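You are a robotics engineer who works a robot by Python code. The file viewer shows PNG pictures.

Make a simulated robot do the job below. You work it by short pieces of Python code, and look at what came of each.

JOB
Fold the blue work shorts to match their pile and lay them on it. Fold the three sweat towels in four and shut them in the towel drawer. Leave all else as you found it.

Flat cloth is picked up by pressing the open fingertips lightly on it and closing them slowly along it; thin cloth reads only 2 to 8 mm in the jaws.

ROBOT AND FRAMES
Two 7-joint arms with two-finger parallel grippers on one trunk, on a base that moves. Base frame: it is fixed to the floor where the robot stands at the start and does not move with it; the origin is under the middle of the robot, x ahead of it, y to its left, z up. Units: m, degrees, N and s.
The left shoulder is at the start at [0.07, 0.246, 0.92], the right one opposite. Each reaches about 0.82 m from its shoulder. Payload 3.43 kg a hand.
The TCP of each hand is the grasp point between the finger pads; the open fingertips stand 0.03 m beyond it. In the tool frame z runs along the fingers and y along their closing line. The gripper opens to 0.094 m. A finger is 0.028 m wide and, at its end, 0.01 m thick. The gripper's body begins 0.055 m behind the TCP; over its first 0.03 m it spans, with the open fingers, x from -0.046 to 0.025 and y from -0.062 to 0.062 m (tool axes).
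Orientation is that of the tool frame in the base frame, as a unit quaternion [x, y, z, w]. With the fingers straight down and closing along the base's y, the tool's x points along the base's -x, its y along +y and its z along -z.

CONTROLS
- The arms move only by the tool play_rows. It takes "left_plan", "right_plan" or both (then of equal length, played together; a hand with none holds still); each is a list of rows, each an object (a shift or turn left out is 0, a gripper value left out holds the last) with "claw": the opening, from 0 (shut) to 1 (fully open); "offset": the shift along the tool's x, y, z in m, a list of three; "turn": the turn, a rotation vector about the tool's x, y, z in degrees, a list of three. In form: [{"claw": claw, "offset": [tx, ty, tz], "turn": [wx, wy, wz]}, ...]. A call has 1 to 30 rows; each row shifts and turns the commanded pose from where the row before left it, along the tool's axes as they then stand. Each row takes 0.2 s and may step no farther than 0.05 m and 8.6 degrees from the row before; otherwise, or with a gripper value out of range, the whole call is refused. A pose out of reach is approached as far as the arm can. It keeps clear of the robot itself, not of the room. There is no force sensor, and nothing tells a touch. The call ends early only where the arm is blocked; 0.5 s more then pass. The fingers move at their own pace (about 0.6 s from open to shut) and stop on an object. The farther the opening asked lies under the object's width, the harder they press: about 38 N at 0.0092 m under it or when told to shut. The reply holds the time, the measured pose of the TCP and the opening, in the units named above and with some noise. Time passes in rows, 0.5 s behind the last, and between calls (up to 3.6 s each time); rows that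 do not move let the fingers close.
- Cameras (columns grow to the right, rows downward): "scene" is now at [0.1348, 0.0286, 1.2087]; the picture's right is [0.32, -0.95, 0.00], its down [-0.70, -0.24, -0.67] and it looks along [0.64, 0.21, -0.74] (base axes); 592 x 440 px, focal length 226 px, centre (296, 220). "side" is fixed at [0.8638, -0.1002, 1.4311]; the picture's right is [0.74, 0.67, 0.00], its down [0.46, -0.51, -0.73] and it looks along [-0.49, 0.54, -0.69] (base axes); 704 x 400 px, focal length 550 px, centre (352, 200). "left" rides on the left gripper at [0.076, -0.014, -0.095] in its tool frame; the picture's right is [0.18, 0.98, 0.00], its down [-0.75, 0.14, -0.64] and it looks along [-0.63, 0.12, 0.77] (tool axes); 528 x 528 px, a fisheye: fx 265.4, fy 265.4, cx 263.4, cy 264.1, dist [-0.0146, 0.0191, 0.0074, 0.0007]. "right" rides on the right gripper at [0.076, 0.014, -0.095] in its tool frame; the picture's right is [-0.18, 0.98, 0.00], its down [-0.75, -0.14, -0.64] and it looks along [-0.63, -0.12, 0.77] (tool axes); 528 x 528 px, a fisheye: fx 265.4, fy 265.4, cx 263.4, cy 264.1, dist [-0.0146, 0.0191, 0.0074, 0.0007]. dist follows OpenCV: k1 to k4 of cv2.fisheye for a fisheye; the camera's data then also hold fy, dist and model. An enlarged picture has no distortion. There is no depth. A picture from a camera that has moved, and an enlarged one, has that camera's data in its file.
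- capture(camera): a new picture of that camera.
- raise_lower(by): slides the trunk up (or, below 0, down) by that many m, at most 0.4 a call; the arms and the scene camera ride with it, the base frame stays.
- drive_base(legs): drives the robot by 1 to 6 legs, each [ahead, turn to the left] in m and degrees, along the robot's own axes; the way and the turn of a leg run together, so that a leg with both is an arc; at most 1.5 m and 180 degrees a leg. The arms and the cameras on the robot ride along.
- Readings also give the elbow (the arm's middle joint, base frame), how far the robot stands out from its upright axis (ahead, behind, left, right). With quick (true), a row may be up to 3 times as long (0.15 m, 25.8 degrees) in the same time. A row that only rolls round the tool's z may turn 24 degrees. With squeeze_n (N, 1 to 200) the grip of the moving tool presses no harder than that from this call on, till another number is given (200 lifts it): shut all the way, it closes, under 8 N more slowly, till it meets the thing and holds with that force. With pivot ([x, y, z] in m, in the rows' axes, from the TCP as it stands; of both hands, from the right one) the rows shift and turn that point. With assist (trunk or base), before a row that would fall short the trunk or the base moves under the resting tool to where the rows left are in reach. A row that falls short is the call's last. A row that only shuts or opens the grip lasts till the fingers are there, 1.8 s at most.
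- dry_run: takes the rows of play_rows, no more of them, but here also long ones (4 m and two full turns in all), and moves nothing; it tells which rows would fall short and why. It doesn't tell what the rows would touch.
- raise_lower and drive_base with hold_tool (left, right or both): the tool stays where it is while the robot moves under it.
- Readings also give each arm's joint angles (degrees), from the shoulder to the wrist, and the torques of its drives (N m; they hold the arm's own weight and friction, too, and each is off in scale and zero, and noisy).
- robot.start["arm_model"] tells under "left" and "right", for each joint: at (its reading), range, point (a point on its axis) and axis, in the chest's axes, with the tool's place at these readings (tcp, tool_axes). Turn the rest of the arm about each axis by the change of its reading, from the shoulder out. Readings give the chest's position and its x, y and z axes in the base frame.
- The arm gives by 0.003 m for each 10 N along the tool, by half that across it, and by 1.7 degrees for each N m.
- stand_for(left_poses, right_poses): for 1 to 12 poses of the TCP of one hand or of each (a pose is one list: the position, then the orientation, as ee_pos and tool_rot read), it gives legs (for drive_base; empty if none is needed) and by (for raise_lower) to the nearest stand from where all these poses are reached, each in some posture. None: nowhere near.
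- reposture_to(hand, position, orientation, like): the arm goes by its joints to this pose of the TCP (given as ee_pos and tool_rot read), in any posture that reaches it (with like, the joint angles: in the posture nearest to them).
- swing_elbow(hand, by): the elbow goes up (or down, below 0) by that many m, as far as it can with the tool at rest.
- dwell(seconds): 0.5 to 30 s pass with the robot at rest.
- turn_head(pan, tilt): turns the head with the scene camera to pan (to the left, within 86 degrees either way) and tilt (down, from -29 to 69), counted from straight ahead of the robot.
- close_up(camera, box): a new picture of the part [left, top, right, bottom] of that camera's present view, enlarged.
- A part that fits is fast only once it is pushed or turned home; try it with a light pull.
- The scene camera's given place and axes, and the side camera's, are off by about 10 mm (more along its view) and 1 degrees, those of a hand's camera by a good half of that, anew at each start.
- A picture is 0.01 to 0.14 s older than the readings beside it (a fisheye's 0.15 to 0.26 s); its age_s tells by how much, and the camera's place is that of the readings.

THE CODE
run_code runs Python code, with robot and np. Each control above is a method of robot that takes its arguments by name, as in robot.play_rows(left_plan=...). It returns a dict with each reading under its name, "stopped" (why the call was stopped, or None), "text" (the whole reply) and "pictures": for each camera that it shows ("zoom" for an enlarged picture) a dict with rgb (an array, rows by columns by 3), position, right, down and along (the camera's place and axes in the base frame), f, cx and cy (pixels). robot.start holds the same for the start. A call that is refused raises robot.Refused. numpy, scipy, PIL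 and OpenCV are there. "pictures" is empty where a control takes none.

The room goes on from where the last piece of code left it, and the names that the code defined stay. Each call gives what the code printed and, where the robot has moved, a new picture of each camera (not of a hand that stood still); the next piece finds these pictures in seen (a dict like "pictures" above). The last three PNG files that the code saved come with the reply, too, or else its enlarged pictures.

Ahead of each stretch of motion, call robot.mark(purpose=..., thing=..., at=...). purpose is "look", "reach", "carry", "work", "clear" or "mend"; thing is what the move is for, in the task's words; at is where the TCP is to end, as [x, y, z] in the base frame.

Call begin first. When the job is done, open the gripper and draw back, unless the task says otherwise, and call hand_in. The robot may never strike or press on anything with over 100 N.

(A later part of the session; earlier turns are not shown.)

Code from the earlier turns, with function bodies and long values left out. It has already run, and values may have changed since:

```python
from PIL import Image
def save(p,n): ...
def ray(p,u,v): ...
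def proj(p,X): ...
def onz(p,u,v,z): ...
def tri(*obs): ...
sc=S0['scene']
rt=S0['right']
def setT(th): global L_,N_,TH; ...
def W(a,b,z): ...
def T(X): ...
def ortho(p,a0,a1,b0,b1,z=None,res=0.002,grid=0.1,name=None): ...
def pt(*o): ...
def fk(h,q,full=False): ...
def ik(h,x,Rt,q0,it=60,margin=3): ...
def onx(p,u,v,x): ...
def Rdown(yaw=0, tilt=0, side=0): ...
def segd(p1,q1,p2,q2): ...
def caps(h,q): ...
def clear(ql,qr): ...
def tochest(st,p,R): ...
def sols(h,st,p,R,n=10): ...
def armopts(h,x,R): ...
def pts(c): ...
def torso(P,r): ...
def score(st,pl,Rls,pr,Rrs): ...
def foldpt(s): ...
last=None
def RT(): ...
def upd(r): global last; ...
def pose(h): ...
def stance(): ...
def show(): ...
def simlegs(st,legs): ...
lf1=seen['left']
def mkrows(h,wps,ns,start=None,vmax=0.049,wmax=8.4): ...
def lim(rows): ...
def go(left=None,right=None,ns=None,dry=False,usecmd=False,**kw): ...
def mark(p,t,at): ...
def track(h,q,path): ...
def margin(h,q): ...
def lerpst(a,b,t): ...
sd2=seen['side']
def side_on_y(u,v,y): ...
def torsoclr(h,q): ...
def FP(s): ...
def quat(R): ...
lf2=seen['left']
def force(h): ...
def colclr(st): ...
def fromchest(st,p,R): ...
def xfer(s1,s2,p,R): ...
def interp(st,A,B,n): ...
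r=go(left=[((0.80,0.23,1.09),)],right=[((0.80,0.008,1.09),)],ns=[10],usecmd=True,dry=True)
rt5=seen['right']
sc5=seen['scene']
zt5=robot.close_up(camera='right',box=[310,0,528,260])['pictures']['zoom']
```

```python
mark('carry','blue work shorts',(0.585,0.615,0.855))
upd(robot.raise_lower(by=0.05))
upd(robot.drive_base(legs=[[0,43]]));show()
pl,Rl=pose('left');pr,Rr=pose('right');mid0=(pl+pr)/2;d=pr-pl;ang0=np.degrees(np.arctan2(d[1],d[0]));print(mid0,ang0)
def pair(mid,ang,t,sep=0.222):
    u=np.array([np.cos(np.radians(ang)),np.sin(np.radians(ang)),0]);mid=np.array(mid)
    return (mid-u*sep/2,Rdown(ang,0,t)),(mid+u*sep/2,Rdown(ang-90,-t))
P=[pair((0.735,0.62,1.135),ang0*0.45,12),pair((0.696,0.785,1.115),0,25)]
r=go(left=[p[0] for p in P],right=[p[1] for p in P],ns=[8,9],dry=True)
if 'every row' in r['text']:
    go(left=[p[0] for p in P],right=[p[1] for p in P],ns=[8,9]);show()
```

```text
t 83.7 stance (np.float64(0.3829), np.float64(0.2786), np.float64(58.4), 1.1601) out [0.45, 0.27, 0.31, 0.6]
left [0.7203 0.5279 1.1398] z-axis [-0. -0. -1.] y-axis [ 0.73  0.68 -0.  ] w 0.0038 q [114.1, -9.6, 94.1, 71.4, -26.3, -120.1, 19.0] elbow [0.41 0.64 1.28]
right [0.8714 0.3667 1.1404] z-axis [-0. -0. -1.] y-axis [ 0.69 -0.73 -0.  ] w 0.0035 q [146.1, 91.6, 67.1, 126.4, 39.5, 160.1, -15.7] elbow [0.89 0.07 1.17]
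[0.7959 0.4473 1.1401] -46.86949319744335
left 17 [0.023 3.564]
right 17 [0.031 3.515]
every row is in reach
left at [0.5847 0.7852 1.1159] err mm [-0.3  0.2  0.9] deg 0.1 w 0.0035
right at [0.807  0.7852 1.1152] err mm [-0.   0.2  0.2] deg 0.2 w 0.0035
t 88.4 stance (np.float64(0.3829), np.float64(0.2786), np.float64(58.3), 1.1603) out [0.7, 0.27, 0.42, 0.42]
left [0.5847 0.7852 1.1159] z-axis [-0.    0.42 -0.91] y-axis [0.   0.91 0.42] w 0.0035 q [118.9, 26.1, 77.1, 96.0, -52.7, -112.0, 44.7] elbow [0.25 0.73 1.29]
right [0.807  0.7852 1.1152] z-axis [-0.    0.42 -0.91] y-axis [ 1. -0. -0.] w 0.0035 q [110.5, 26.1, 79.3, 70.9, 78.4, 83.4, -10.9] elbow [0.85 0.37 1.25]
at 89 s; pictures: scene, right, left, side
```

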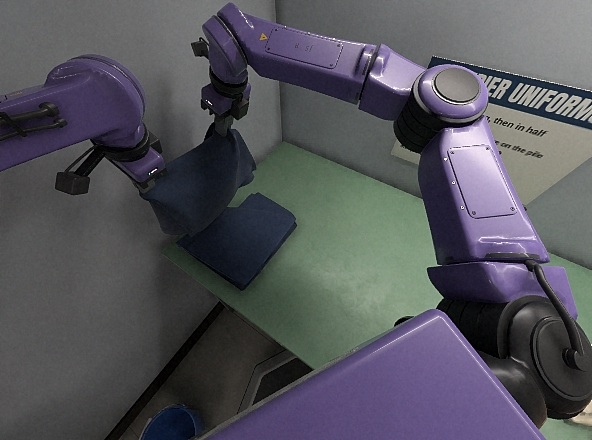

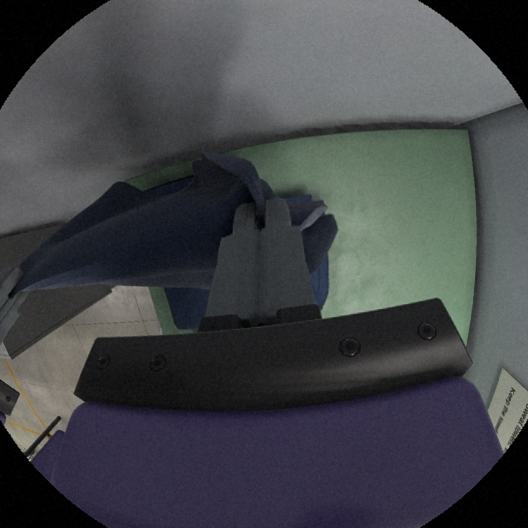

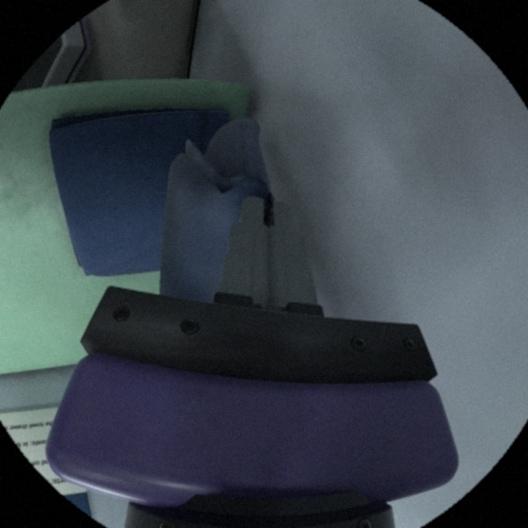

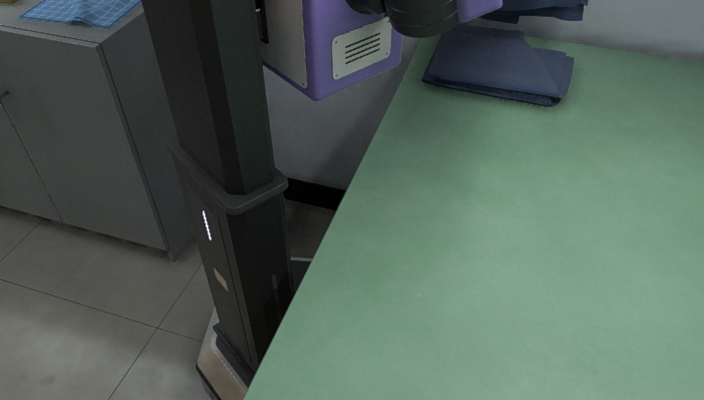

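```python
za=robot.close_up(camera='scene',box=[120,110,310,300])['pictures']['zoom'];save(za,'a.png')
zb=robot.close_up(camera='left',box=[40,70,300,330])['pictures']['zoom'];save(zb,'b.png')
zc=robot.close_up(camera='side',box=[410,0,610,114])['pictures']['zoom'];save(zc,'c.png')
lf6=seen['left'];rt6=seen['right']
print('pile near-right top',pt((lf6,51,127),(lf2,345,172)), T(onz(lf6,51,127,0.81)), 'far',T(onz(lf6,86,274,0.81)),'near-left',T(onz(lf6,230,113,0.81)))
print('table corner',T(onz(lf6,250,86,0.78)),T(onz(rt6,466,129,0.78)),T(onz(rt6,300,138,0.78)))
```

```text
pile near-right top (array([0.5808, 0.6073, 0.8006]), [0.0046, 0.0046]) [0.5758 0.6137 0.81  ] far [0.8391 0.6175 0.81  ] near-left [0.5684 0.8697 0.81  ]
table corner [0.5243 0.9063 0.78  ] [1.2022 0.907  0.78  ] [0.8628 0.905  0.78  ]
at 92 s; pictures: a.png, b.png, c.png
```

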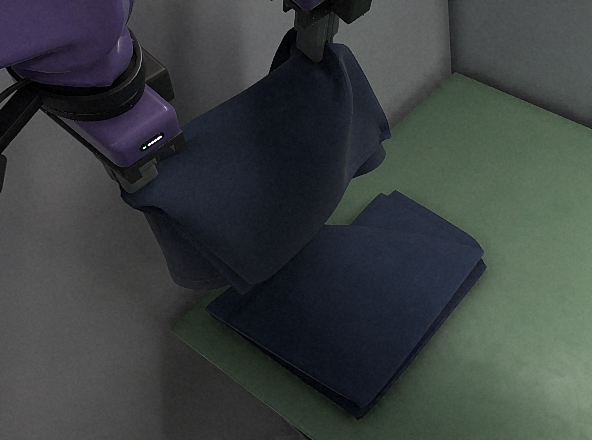

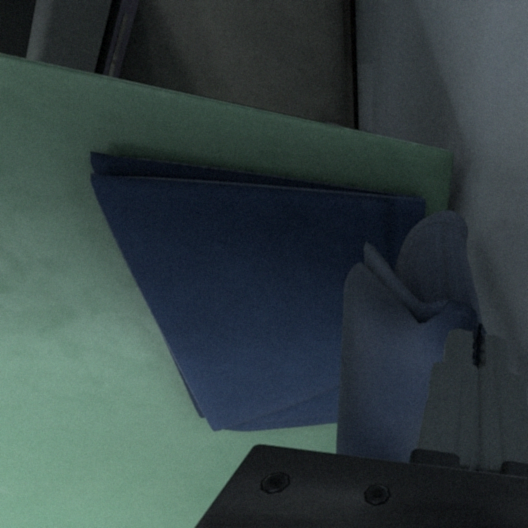

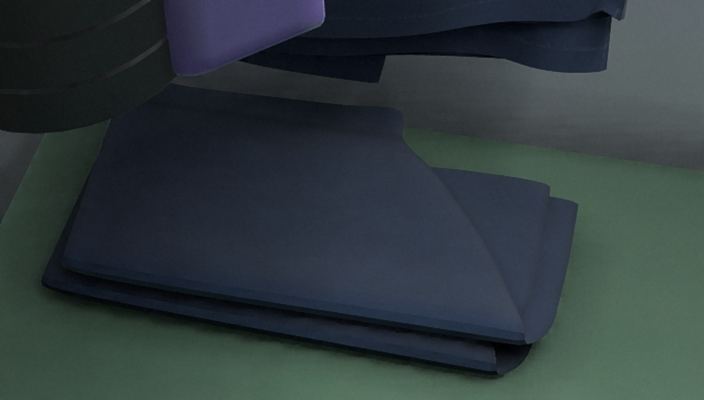

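```python
print(pt((za,243,292),(zb,366,241)),pt((za,252,283),(zb,360,264)))
print('waist near',pt((za,185,288),(zb,450,212)))
print('hem far',pt((za,384,157),(zc,606,70),(rt6,337,228)))
for b in (0.8,0.83,0.86):
    o,d=ray(zc,380,82);o=T(o);d=T(d);print(o+d*(b-o[1])/d[1])
```

```text
(array([0.5901, 0.7929, 0.8852]), [0.0005, 0.0005]) (array([0.6038, 0.785 , 0.8971]), [0.0019, 0.0019])
waist near (array([0.5605, 0.8732, 0.8679]), [0.0038, 0.0038])
hem far (array([0.8635, 0.7719, 0.9087]), [0.0162, 0.0016, 0.0168])
[0.733  0.8    0.8673]
[0.7326 0.83   0.8537]
[0.7323 0.86   0.8401]
at 92 s; pictures: none, as the robot has not moved
```

```python
P=[pair((0.699,0.812,1.07),0,25),pair((0.699,0.803,1.038),0,28),pair((0.699,0.75,1.0),0,34)]
go(left=[p[0] for p in P],right=[p[1] for p in P],ns=[4,3,4],usecmd=True)
save(robot.close_up(camera='scene',box=[120,110,310,300])['pictures']['zoom'],'a.png')
save(robot.close_up(camera='side',box=[410,0,610,114])['pictures']['zoom'],'c.png')
```

```text
left at [0.5874 0.751  1.0004] err mm [-0.6  1.   0.4] deg 0.4 w 0.0035
right at [0.8101 0.7504 1.0001] err mm [0.1 0.4 0.1] deg 0.1 w 0.0035
at 95 s; pictures: scene, right, left, side, a.png, c.png
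```

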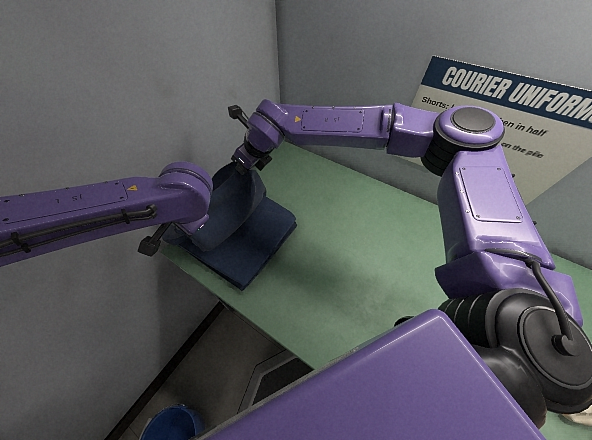

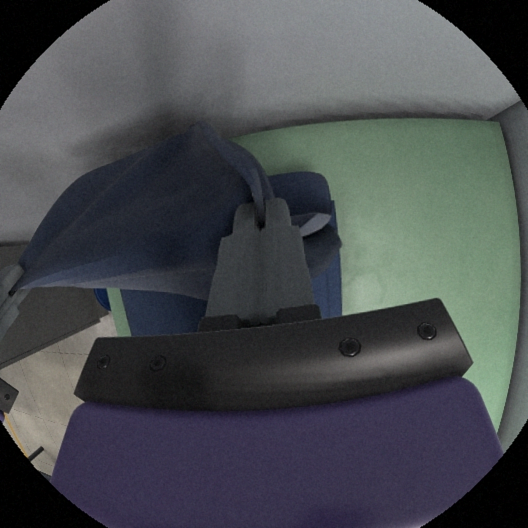

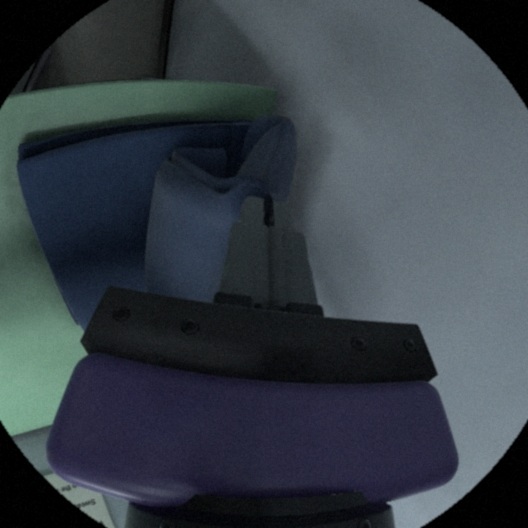

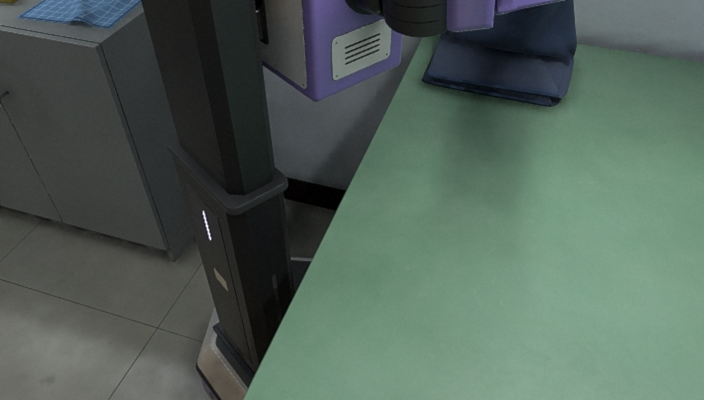

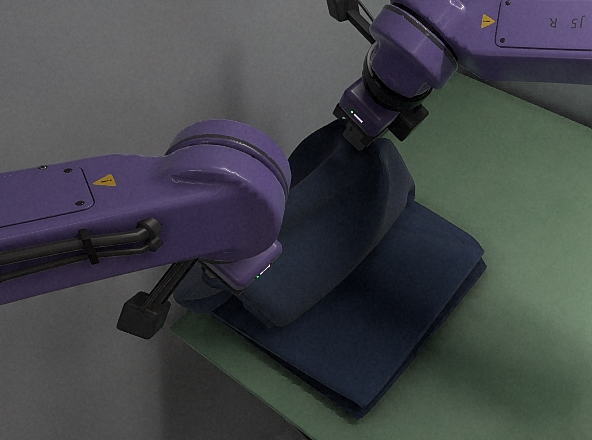

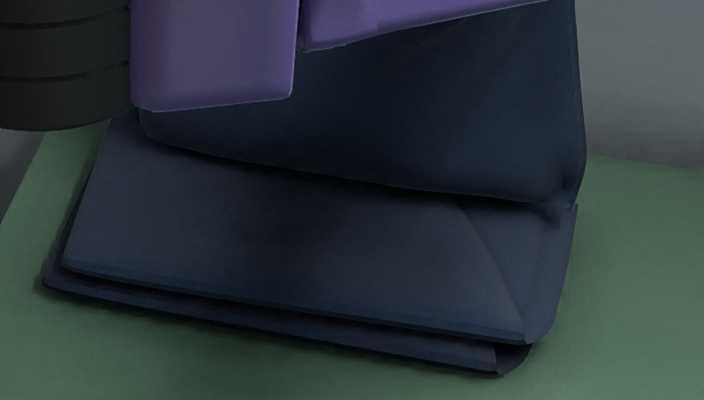

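```python
P=[pair((0.699,0.675,0.935),0,45),pair((0.699,0.612,0.858),0,55)]
r=go(left=[p[0] for p in P],right=[p[1] for p in P],ns=[6,6],usecmd=True,dry=True)
if 'every row' in r['text']:
    go(left=[p[0] for p in P],right=[p[1] for p in P],ns=[6,6],usecmd=True);show()
save(robot.close_up(camera='scene',box=[120,130,310,320])['pictures']['zoom'],'a.png')
save(robot.close_up(camera='side',box=[410,0,610,114])['pictures']['zoom'],'c.png')
```

```text
left 12 [0.02  1.833]
right 12 [0.02  1.833]
every row is in reach
left at [0.5872 0.6126 0.8588] err mm [-0.8  0.6  0.8] deg 0.3 w 0.0035
right at [0.8094 0.6123 0.8594] err mm [-0.6  0.3  1.4] deg 0.3 w 0.0035
t 97.5 stance (np.float64(0.3829), np.float64(0.2786), np.float64(58.3), 1.1604) out [0.54, 0.27, 0.31, 0.58]
left [0.5872 0.6126 0.8588] z-axis [ 0.    0.82 -0.57] y-axis [-0.    0.57  0.82] w 0.0035 q [101.6, -14.8, 50.8, 105.9, -75.1, -118.9, 107.7] elbow [0.43 0.65 1.2 ]
right [0.8094 0.6123 0.8594] z-axis [ 0.    0.82 -0.57] y-axis [ 1. -0.  0.] w 0.0035 q [67.8, 69.9, 79.2, 120.6, 3.3, 29.0, 59.9] elbow [0.91 0.17 1.11]
at 97 s; pictures: scene, right, left, side, a.png, c.png
```

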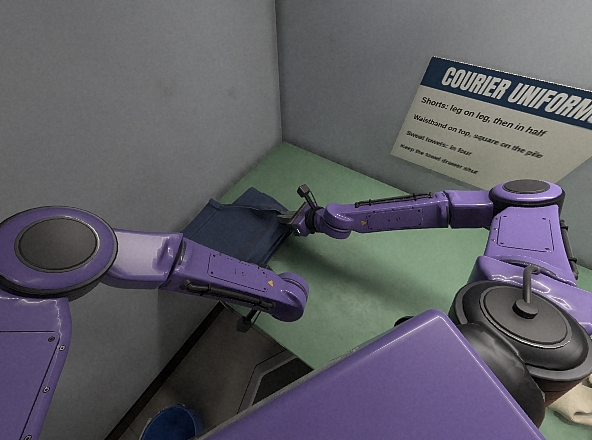

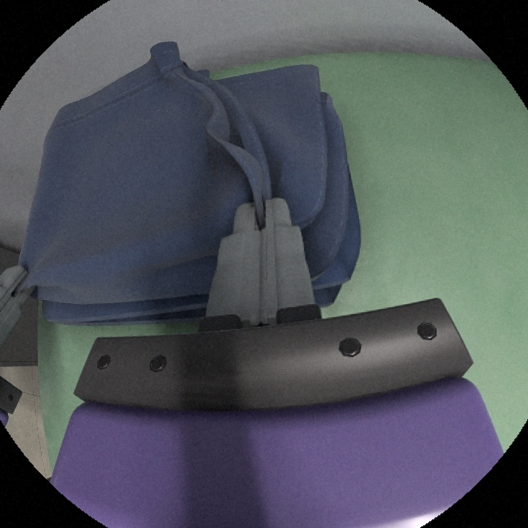

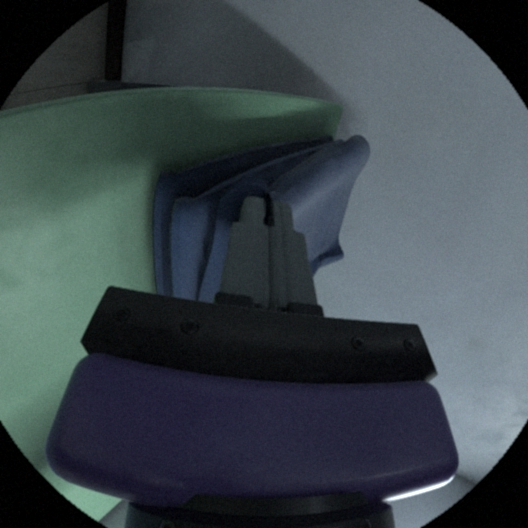

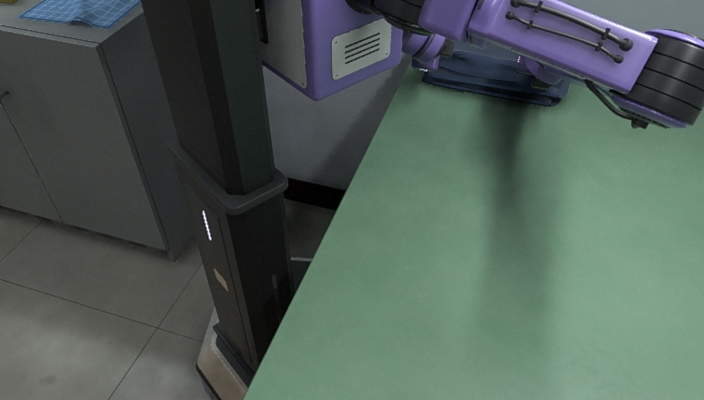

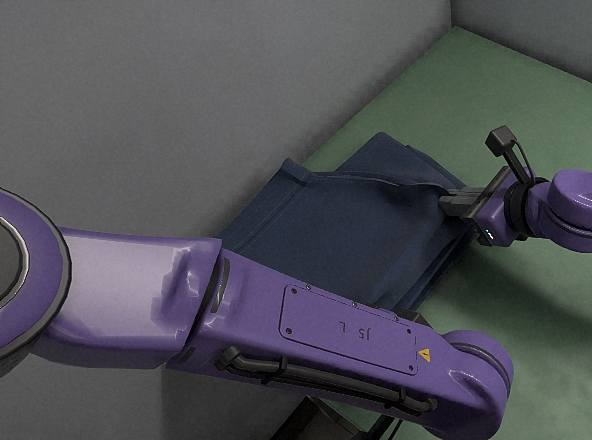

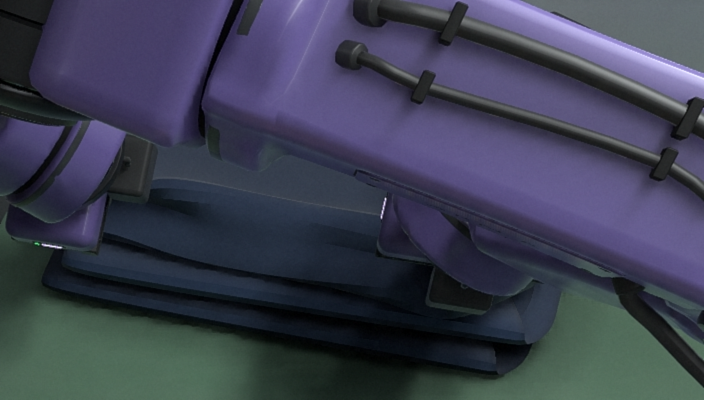

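```python
ortho(seen['right'],0.48,0.95,0.5,0.98,res=0.0008,grid=0.05,name='a.png',z=0.825)
ortho(seen['left'],0.48,0.95,0.5,0.98,res=0.0008,grid=0.05,name='b.png',z=0.825)
print('waist near',pt((seen['right'],60,108),(seen['left'],362,137)),'waist far',pt((seen['right'],165,44),(seen['left'],341,251)))
```

```text
waist near (array([0.5522, 0.8782, 0.8291]), [0.0059, 0.0059]) waist far (array([0.726 , 0.8794, 0.8529]), [0.0004, 0.0004])
at 97 s; pictures: a.png, b.png
```

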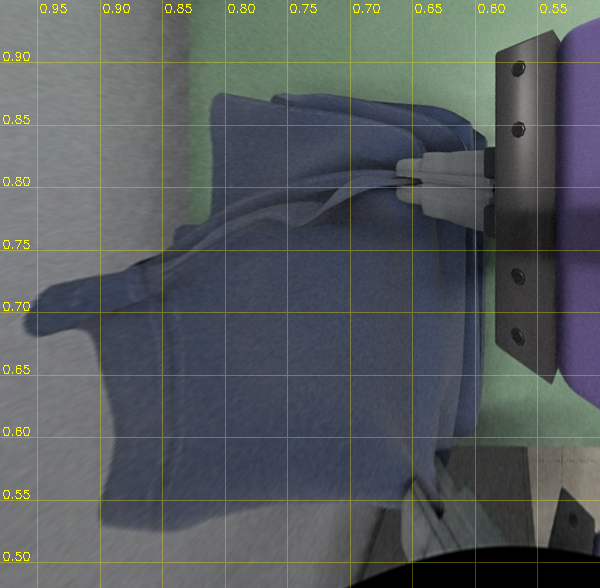

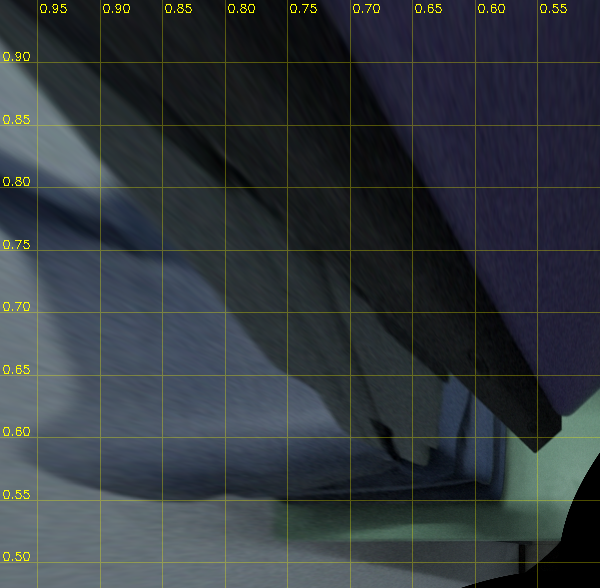

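```python
go(left=[((0.591,0.602,0.853),)],right=[((0.815,0.602,0.851),)],ns=[2],usecmd=True)
mark('clear','blue work shorts',(0.585,0.52,0.93))
go(left=[((0.591,0.602,0.856),None,0.32),((0.591,0.56,0.882),),((0.585,0.52,0.94),Rdown(0,0,35),0.6)],
   right=[((0.832,0.602,0.851),None,0.62),((0.836,0.56,0.882),),((0.83,0.50,0.94),Rdown(-90,-35))],ns=[4,3,3],usecmd=True)
save(robot.close_up(camera='scene',box=[150,150,320,310])['pictures']['zoom'],'a.png')
save(robot.close_up(camera='side',box=[410,0,610,114])['pictures']['zoom'],'c.png')
```

```text
left at [0.5901 0.6023 0.8538] err mm [-0.9  0.3  0.8] deg 0.3 w 0.0035
right at [0.8139 0.6033 0.8532] err mm [-1.1  1.3  2.2] deg 0.5 w 0.0035
left at [0.5844 0.5208 0.9405] err mm [-0.6  0.8  0.5] deg 0.3 w 0.0567
right at [0.8302 0.5001 0.9399] err mm [ 0.2  0.1 -0.1] deg 0.2 w 0.0578
at 101 s; pictures: scene, right, left, side, a.png, c.png
```

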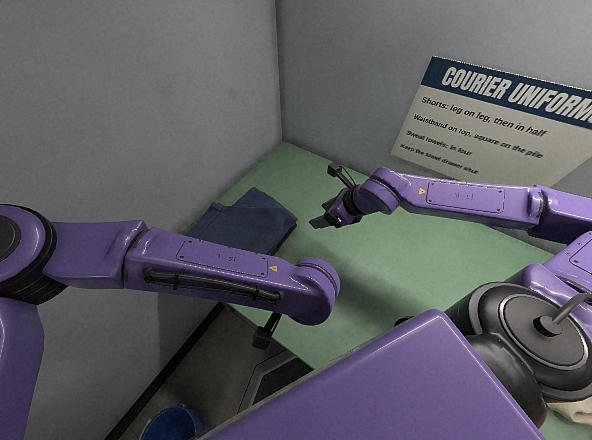

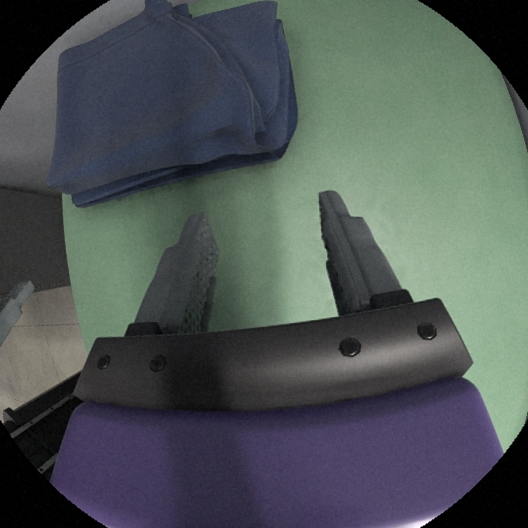

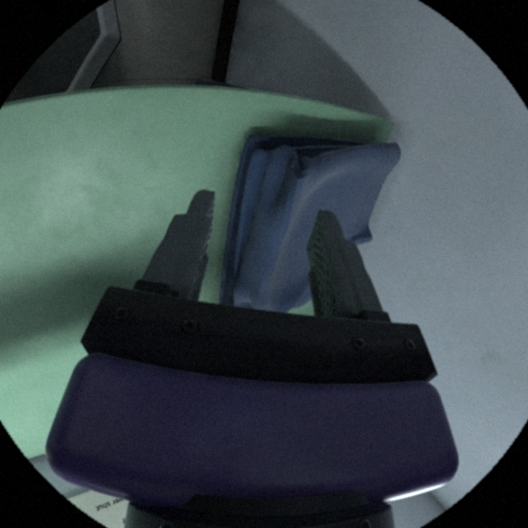

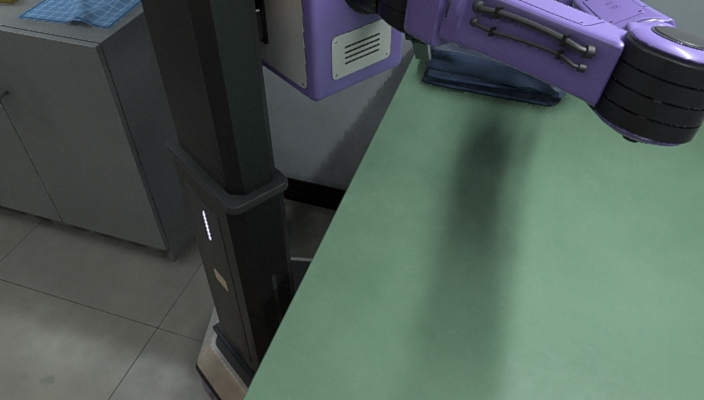

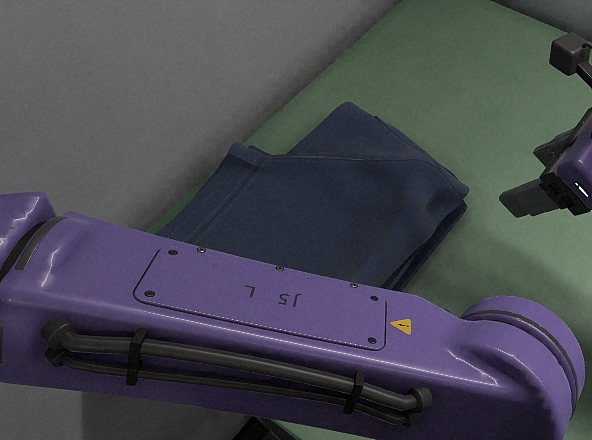

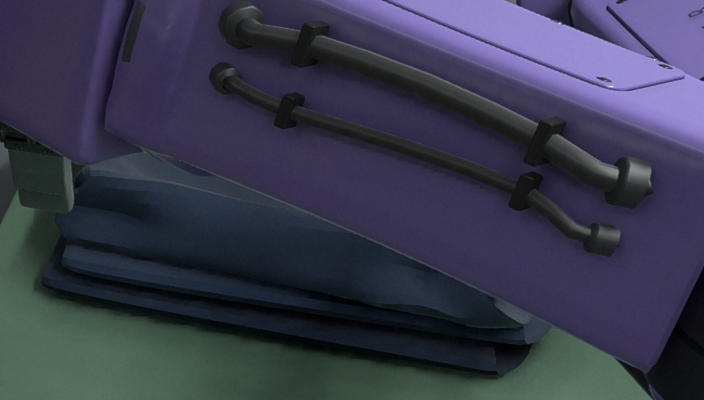

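```python
rt7=seen['right'];lf7=seen['left']
za=robot.close_up(camera='right',box=[40,0,310,230])['pictures']['zoom'];save(za,'a.png')
zb=robot.close_up(camera='left',box=[210,120,410,320])['pictures']['zoom'];save(zb,'b.png')
ortho(rt7,0.48,0.95,0.5,0.98,res=0.0008,grid=0.05,name='c.png',z=0.825)
```

```text
at 101 s; pictures: a.png, b.png, c.png
```

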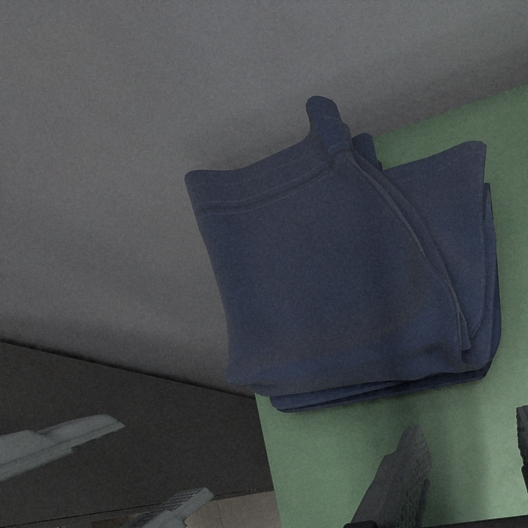

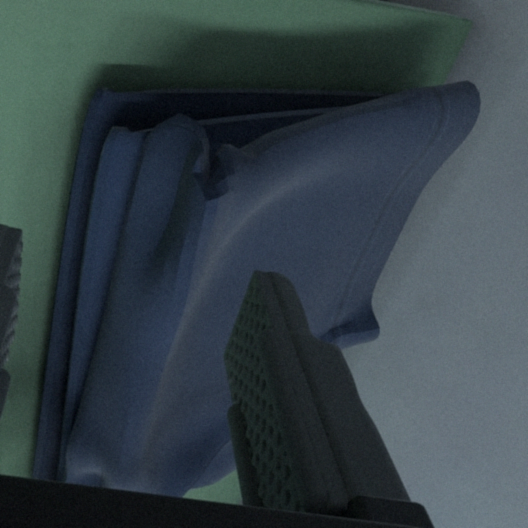

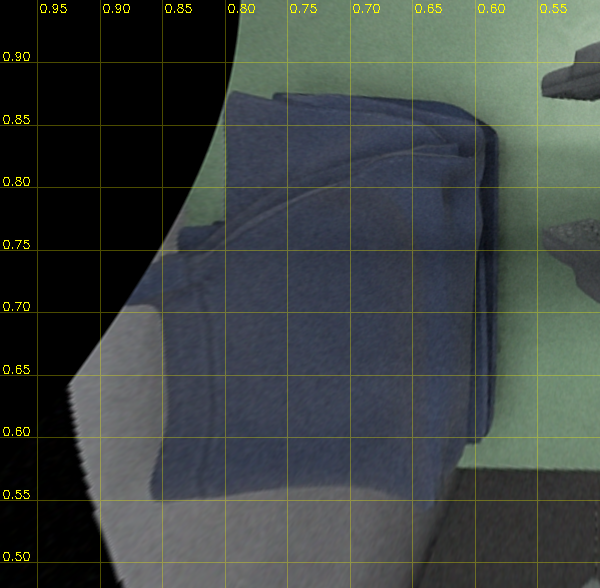

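```python
print('crimp top',pt((za,318,97),(zb,380,333)),'waist near',pt((za,188,172),(zb,472,84)),'fold near',pt((za,228,380),(zb,215,185)))
save(robot.close_up(camera='scene',box=[195,180,255,225])['pictures']['zoom'],'a.png')
save(robot.close_up(camera='side',box=[0,0,160,60])['pictures']['zoom'],'b.png')
Image.fromarray(lf1['rgb'][20:240,320:528]).resize((832,880),Image.LANCZOS).save('c.png')
for z in (0.8,0.9,1.0): print(z,[T(onz(lf1,u,v,z)) for u,v in [(435,78),(448,186),(521,163),(514,68)]])
print(pt((lf1,448,186),(sd2,147,-3)),pt((lf1,435,78),(sd2,108,28)),pt((lf1,417,43),(sd2,103,47)))
```

```text
crimp top (array([0.7259, 0.8667, 0.8387]), [0.0032, 0.0032]) waist near (array([0.5512, 0.8654, 0.8185]), [0.0023, 0.0023]) fold near (array([0.5835, 0.6203, 0.8552]), [0.001, 0.001])
0.8 [array([-0.212 ,  0.5739,  0.8   ]), array([-0.2317,  0.8273,  0.8   ]), array([-0.4893,  0.8086,  0.8   ]), array([-0.4381,  0.5661,  0.8   ])]
0.9 [array([-0.1466,  0.5611,  0.9   ]), array([-0.1624,  0.7646,  0.9   ]), array([-0.3693,  0.7496,  0.9   ]), array([-0.3281,  0.5548,  0.9   ])]
1.0 [array([-0.0811,  0.5483,  1.    ]), array([-0.0931,  0.7019,  1.    ]), array([-0.2492,  0.6906,  1.    ]), array([-0.2182,  0.5436,  1.    ])]
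(array([-0.2649,  0.8311,  0.7806]), [0.0205, 0.0205]) (array([-0.208 ,  0.5691,  0.8165]), [0.0065, 0.0065]) (array([-0.1813,  0.5004,  0.8065]), [0.0016, 0.0016])
at 101 s; pictures: a.png, b.png, c.png
```

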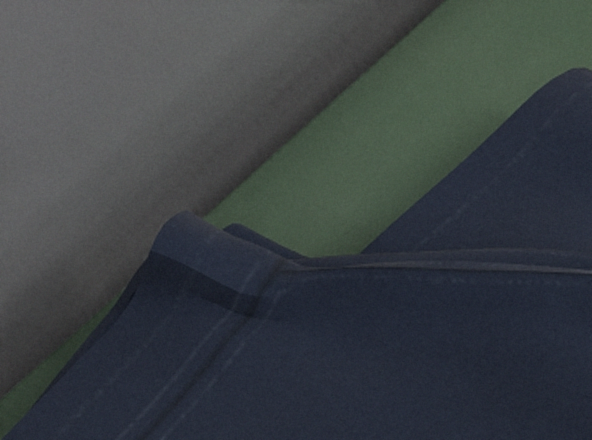

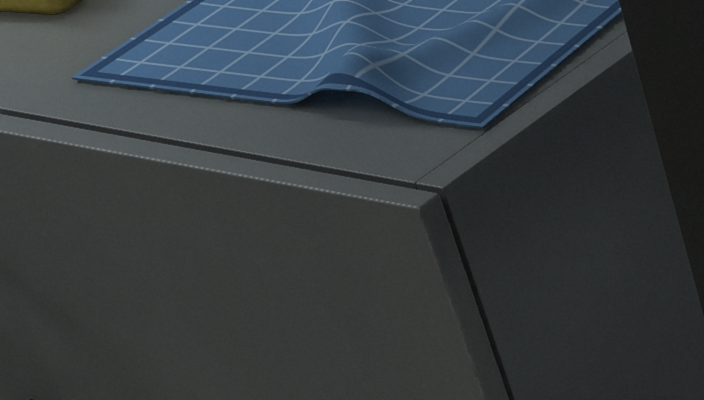

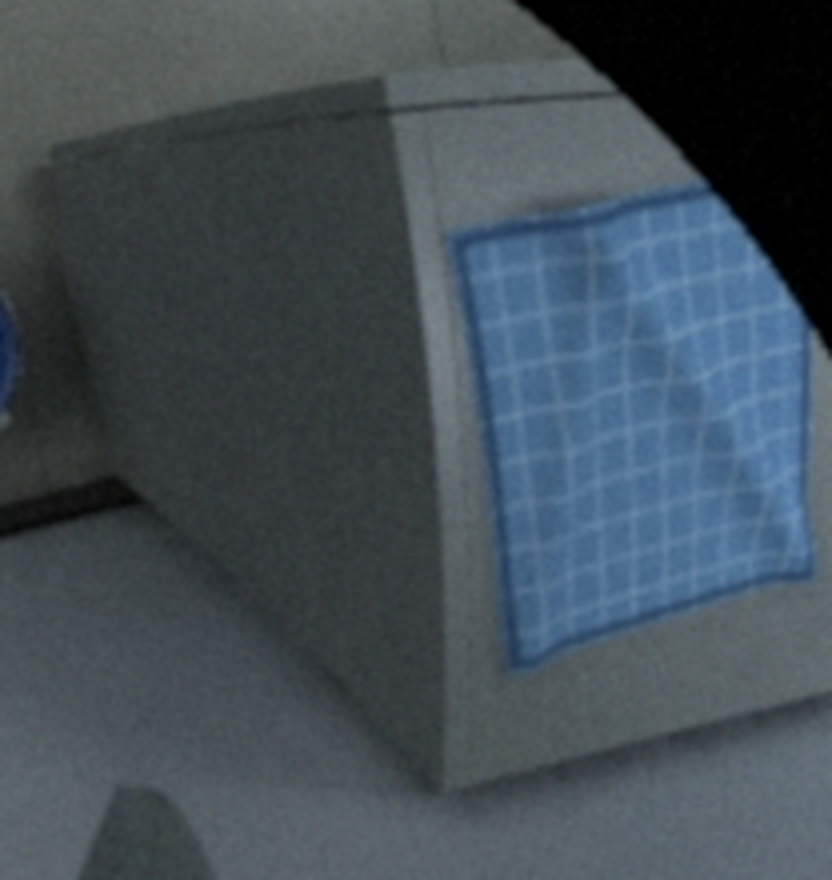

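```python
mark('work','blue work shorts',(0.605,0.62,0.85))
go(left=[((0.605,0.60,0.915),Rdown(0,0,30),0.0),((0.605,0.618,0.849),),(None,)],right=[((0.75,0.60,0.915),Rdown(-90,-30),0.85),((0.75,0.618,0.851),),(None,)],ns=[5,5,1])
mark('clear','blue work shorts',(0.60,0.52,0.95))
go(left=[((0.605,0.61,0.90),),((0.60,0.53,0.96),None,0.6)],right=[((0.75,0.61,0.90),),((0.80,0.50,0.96),)],ns=[3,4],usecmd=True)
za=robot.close_up(camera='right',box=[40,0,310,230])['pictures']['zoom'];save(za,'a.png')
zb=robot.close_up(camera='left',box=[210,100,410,300])['pictures']['zoom'];save(zb,'b.png')
```

```text
left at [0.6049 0.6169 0.8509] err mm [-0.1 -1.1  1.9] deg 0.3 w 0.0
right at [0.7498 0.6176 0.8513] err mm [-0.2 -0.4  0.3] deg 0.2 w 0.0799
left at [0.5997 0.53   0.9599] err mm [-0.3  0.  -0.1] deg 0.4 w 0.0564
right at [0.7992 0.5001 0.9604] err mm [-0.8  0.1  0.4] deg 0.2 w 0.0799
at 106 s; pictures: scene, right, left, side, a.png, b.png
```

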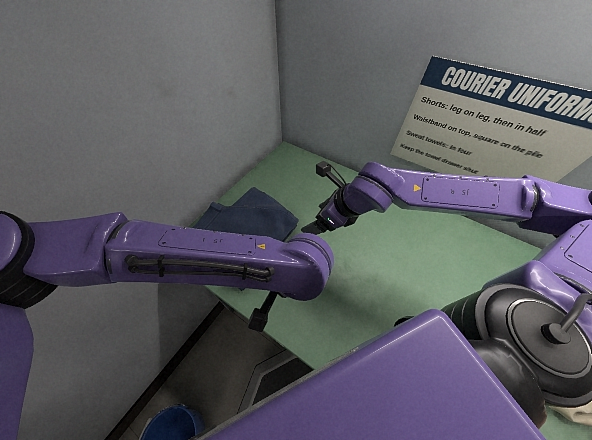

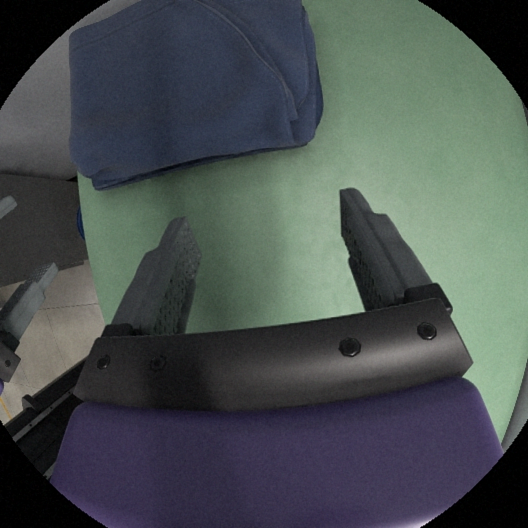

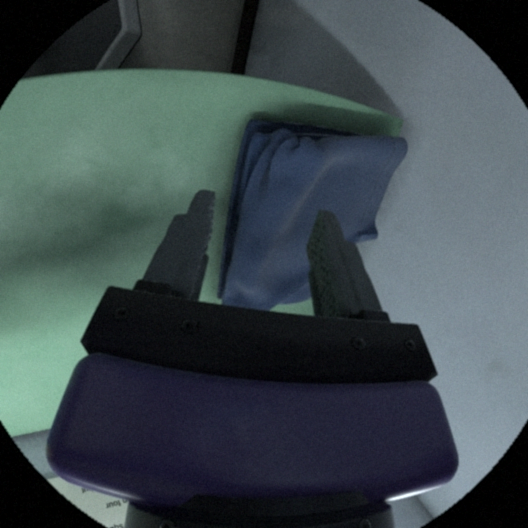

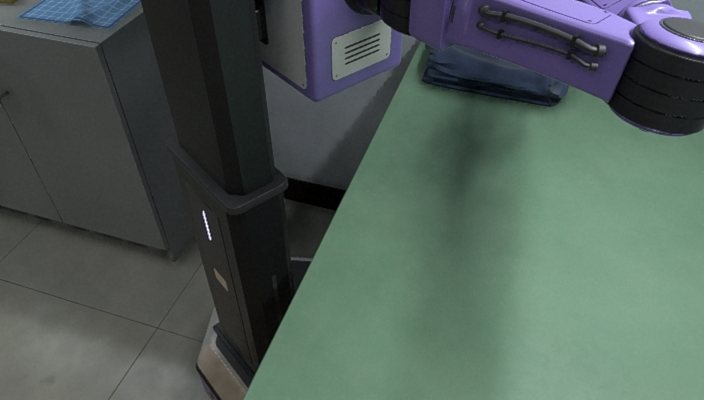

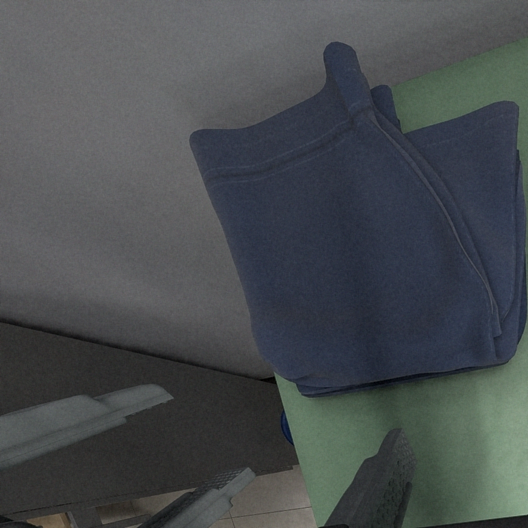

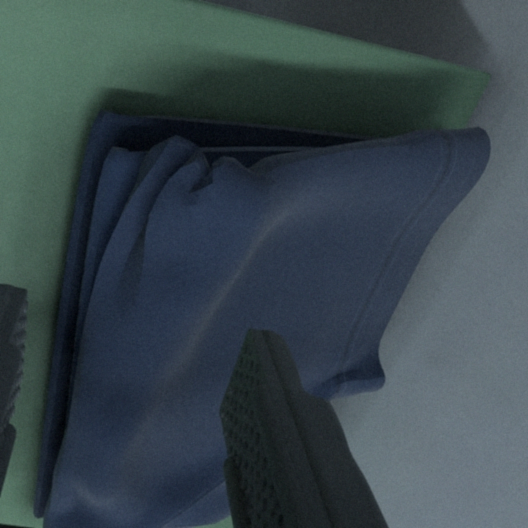

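```python
mark('reach','towel drawer',(0.5,-0.125,0.672))
upd(robot.drive_base(legs=[[-0.209,-58.3]]))
upd(robot.turn_head(pan=-70,tilt=35));show()
```

```text
t 110.9 stance (np.float64(0.2046), np.float64(0.1764), np.float64(-0.2), 1.1599) out [0.46, 0.27, 0.31, 0.6]
left [0.5342 0.1248 0.9596] z-axis [ 0.43  0.27 -0.86] y-axis [0.73 0.46 0.5 ] w 0.0564 q [100.1, -2.6, 79.0, 113.3, -57.2, -126.0, 101.2] elbow [0.56 0.38 1.2 ]
right [ 0.6144 -0.0607  0.9605] z-axis [ 0.42  0.26 -0.87] y-axis [ 0.53 -0.85  0.01] w 0.0799 q [90.9, 89.0, 81.6, 141.7, 52.8, 68.1, 6.5] elbow [ 0.31 -0.36  1.16]
at 111 s; pictures: scene, right, left, side
```

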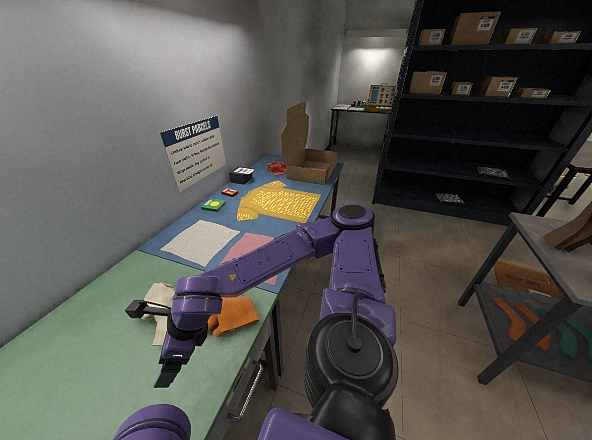

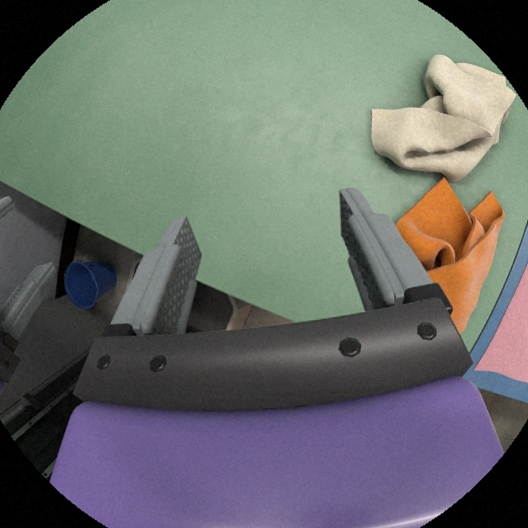

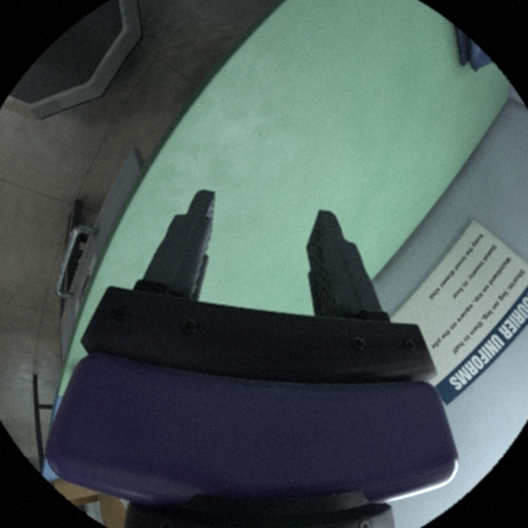

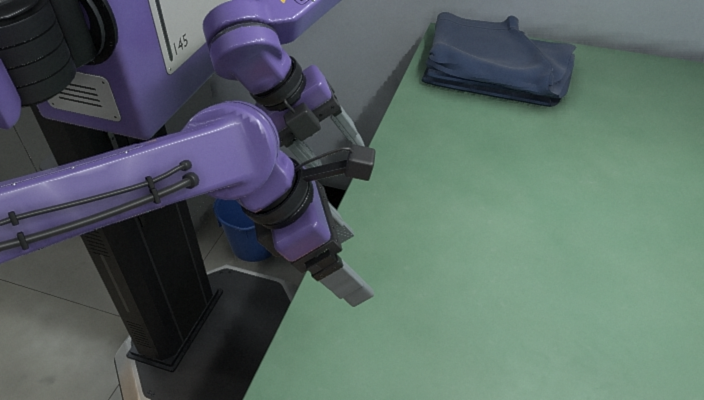

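```python
sc8=seen['scene'];lf8=seen['left'];rt8=seen['right']
save(robot.close_up(camera='side',box=[410,0,610,114])['pictures']['zoom'],'a.png')
save(robot.close_up(camera='scene',box=[145,95,345,245])['pictures']['zoom'],'b.png')
zh=robot.close_up(camera='scene',box=[190,320,310,440])['pictures']['zoom'];save(zh,'c.png')
```

```text
at 111 s; pictures: a.png, b.png, c.png
```

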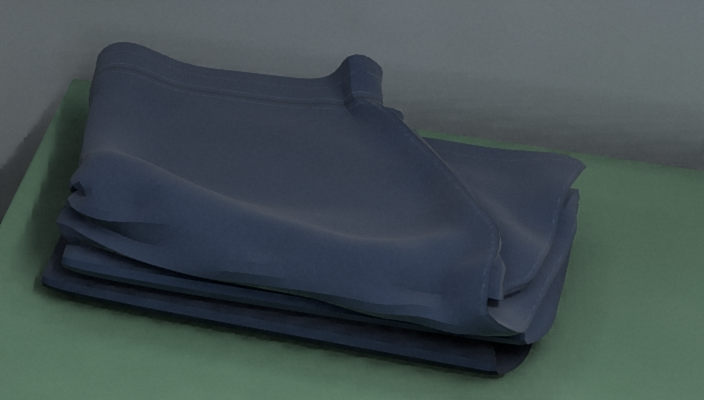

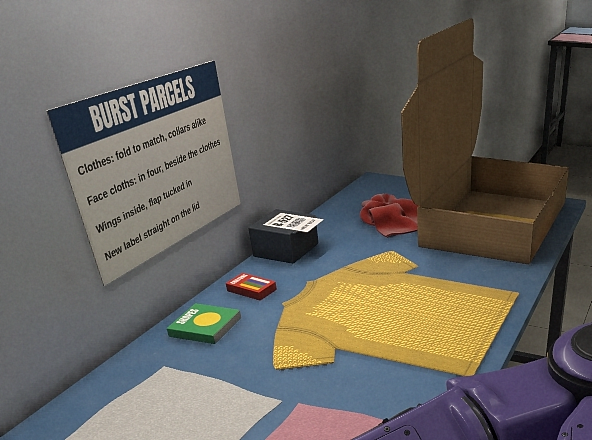

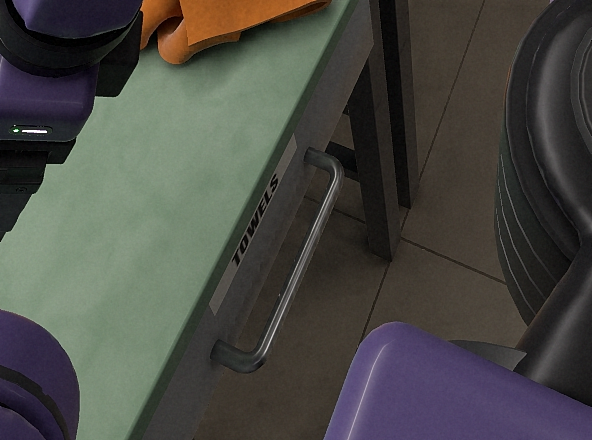

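```python
print('bendL',pt((zh,250,363),(rt,334,152),(sc,292,251),(lf8,77,231)))
print('bendR',pt((zh,338,170),(rt,267,191),(sc,342,248),(lf8,60,292)))
print('rootL',pt((zh,216,352),(rt,343,165),(lf8,92,232)))
print('rootR',pt((zh,308,156),(rt,274,204)))
print('front bottom-left',pt((lf8,135,149),(rt,391,127),(sc,246,256)),'bottom right',pt((rt,222,229),(sc,380,244)))
S5=stance()
for nm,Rg in [('cam up',lambda t:Rdown(180,-t)),('cam down',lambda t:Rdown(0,t))]:
  for t in (50,65):
    print(nm,t)
    path=interp(S5,pose('right'),((0.45,-0.125,0.88),Rg(t*0.7)),4)+interp(S5,((0.45,-0.125,0.88),Rg(t*0.7)),((0.44,-0.125,0.71),Rg(t)),2)+[(S5,(a,-0.125,0.672),Rg(t)) for a in (0.5,0.42,0.34,0.26)]
    for q,e in track('right',last['right_joint angles'],path)[3:]: print('  ',q.round(0),round(e,4),fk('right',q,True)[2][3].round(2))
```

```text
bendL (array([ 0.5008, -0.0525,  0.68  ]), [0.0093, 0.0044, 0.0021, 0.0048])
bendR (array([ 0.5056, -0.1943,  0.6655]), [0.0078, 0.0018, 0.0056, 0.0035])
rootL (array([ 0.527 , -0.0484,  0.6818]), [0.0088, 0.0058, 0.0045])
rootR (array([ 0.557 , -0.2108,  0.6053]), [0.0037, 0.0037])
front bottom-left (array([0.5354, 0.0787, 0.6205]), [0.0058, 0.0052, 0.0082]) bottom right (array([ 0.5375, -0.3369,  0.622 ]), [0.0013, 0.0013])
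cam up 50
   [ 70. 124.  53. 141.  27.   8.  40.] 0.1003 [-0.07 -0.5   0.03]
   [100. 141.  10. 141. -36.  29.  58.] 0.0278 [-0.14 -0.43 -0.07]
   [111. 141.  -4. 127. -66.  28.  83.] 0.0001 [-0.13 -0.43 -0.11]
   [130. 137. -13. 117. -55.  31.  76.] 0.0 [-0.08 -0.44 -0.16]
   [115. 140. -10. 119. -81.  30.  97.] 0.0001 [-0.12 -0.43 -0.12]
   [ 104.  140.  -11.  117. -107.   36.  117.] 0.0 [-0.14 -0.43 -0.08]
   [  98.  140.  -16.  111. -125.   48.  128.] 0.0 [-0.15 -0.43 -0.06]
cam up 65
   [ 90. 144.  23. 141. -96.   9. 131.] 0.0862 [-0.16 -0.43 -0.03]
   [ 97. 140.   7. 141. -74.  30.  90.] 0.0047 [-0.14 -0.44 -0.05]
   [ 114.  142.   -9.  118. -114.   37.  122.] 0.0 [-0.13 -0.42 -0.12]
   [ 131.  143.  -15.  108. -105.   33.  118.] 0.0 [-0.09 -0.41 -0.18]
   [ 120.  140.  -17.  109. -120.   45.  126.] 0.0 [-0.11 -0.43 -0.14]
   [ 112.  139.  -20.  106. -132.   57.  130.] 0.0 [-0.13 -0.43 -0.11]
   [ 108.  140.  -24.   99. -144.   70.  132.] 0.0 [-0.14 -0.42 -0.1 ]
cam down 50
   [  70.  123.   53.  141.   26.    8. -138.] 0.1003 [-0.07 -0.5   0.03]
   [ 100.  140.   10.  141.  -37.   29. -121.] 0.0278 [-0.14 -0.44 -0.07]
   [111. 140.  -4. 127. -66.  29. -97.] 0.0001 [-0.13 -0.43 -0.11]
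   [ 130.  137.  -13.  117.  -56.   32. -103.] 0.0 [-0.08 -0.44 -0.16]
   [115. 140. -10. 119. -81.  30. -83.] 0.0001 [-0.12 -0.43 -0.12]
   [ 104.  140.  -11.  117. -107.   37.  -63.] 0.0 [-0.14 -0.43 -0.08]
   [  98.  139.  -16.  111. -125.   49.  -53.] 0.0 [-0.15 -0.43 -0.06]
cam down 65
   [ 90. 144.  23. 141. -96.   9. -49.] 0.0862 [-0.16 -0.43 -0.03]
   [ 97. 140.   7. 141. -74.  30. -90.] 0.0046 [-0.14 -0.44 -0.05]
   [ 114.  142.   -9.  118. -114.   37.  -58.] 0.0 [-0.13 -0.42 -0.12]
   [ 131.  143.  -15.  108. -105.   33.  -62.] 0.0 [-0.09 -0.41 -0.18]
   [ 120.  140.  -17.  109. -120.   45.  -54.] 0.0 [-0.11 -0.43 -0.14]
   [ 112.  139.  -20.  106. -132.   57.  -50.] 0.0 [-0.13 -0.43 -0.11]
   [ 108.  140.  -24.   99. -144.   70.  -48.] 0.0 [-0.14 -0.42 -0.1 ]
at 111 s; pictures: none, as the robot has not moved
```

```python
Rh=Rdown(-90,0,60);zh_=Rh[:,2];bar=np.array([0.498,-0.124,0.675]);print(zh_)
g=bar-0.014*zh_;pre=g-0.06*zh_
wr=[((0.52,-0.17,0.90),Rdown(-110,-15,15)),((0.44,-0.17,0.79),Rdown(-95,-5,40)),(pre,Rh,0.4)]
go(right=wr+[(g,),(g-[0.24,0,0],)],ns=[6,6,5,3,9],dry=True)
rows,X,RR=mkrows('right',wr+[(g,),(g-[0.24,0,0],)],[6,6,5,3,9])
for i,(q,e) in enumerate(track('right',last['right_joint angles'],[(S5,x,R) for x,R in zip(X,RR)])):
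    if i%3==0: print(i,q.round(0),round(e,4),fk('right',q,True)[2][3].round(2))
```

```text
[ 0.866  0.    -0.5  ]
right 29 [0.037 6.325]
right hand would fall short: row 4, 5, 6, 7, 8, 9, 10, 11, 12, 13, 14, 15, 16, 17, 23, 24, 25, 26, 27, 28, 29 (row 4: joint 4 at its end (1 is at the shoulder); short by 0.032 m and 6.0 degrees; another posture of the arm reaches the last pose; with assist the robot looks for a place from which the rows are in reach)
0 [ 91.  88.  82. 141.  53.  68.   7.] 0.0018 [ 0.11 -0.53 -0.  ]
3 [ 89. 101.  80. 141.  60.  69. -29.] 0.0121 [ 0.04 -0.54 -0.  ]
6 [ 82. 113.  77. 141.  61.  65. -58.] 0.0221 [-0.02 -0.52  0.01]
9 [ 74. 121.  60. 141.  46.  31. -56.] 0.0467 [-0.06 -0.51  0.02]
12 [ 94. 142.  23. 141.  -7.  24. -45.] 0.0144 [-0.15 -0.43 -0.04]
15 [103. 144.   4. 132. -69.  24.  -0.] 0.0001 [-0.15 -0.42 -0.08]
18 [ 116.  144.   -8.  119. -101.   30.   23.] 0.0 [-0.13 -0.41 -0.13]
21 [124. 144. -11. 115. -94.  29.  18.] 0.0 [-0.11 -0.41 -0.16]
24 [ 113.  140.  -13.  115. -114.   41.   32.] 0.0 [-0.13 -0.43 -0.11]
27 [ 104.  139.  -19.  108. -134.   58.   40.] 0.0 [-0.14 -0.43 -0.08]
at 111 s; pictures: scene, side
```

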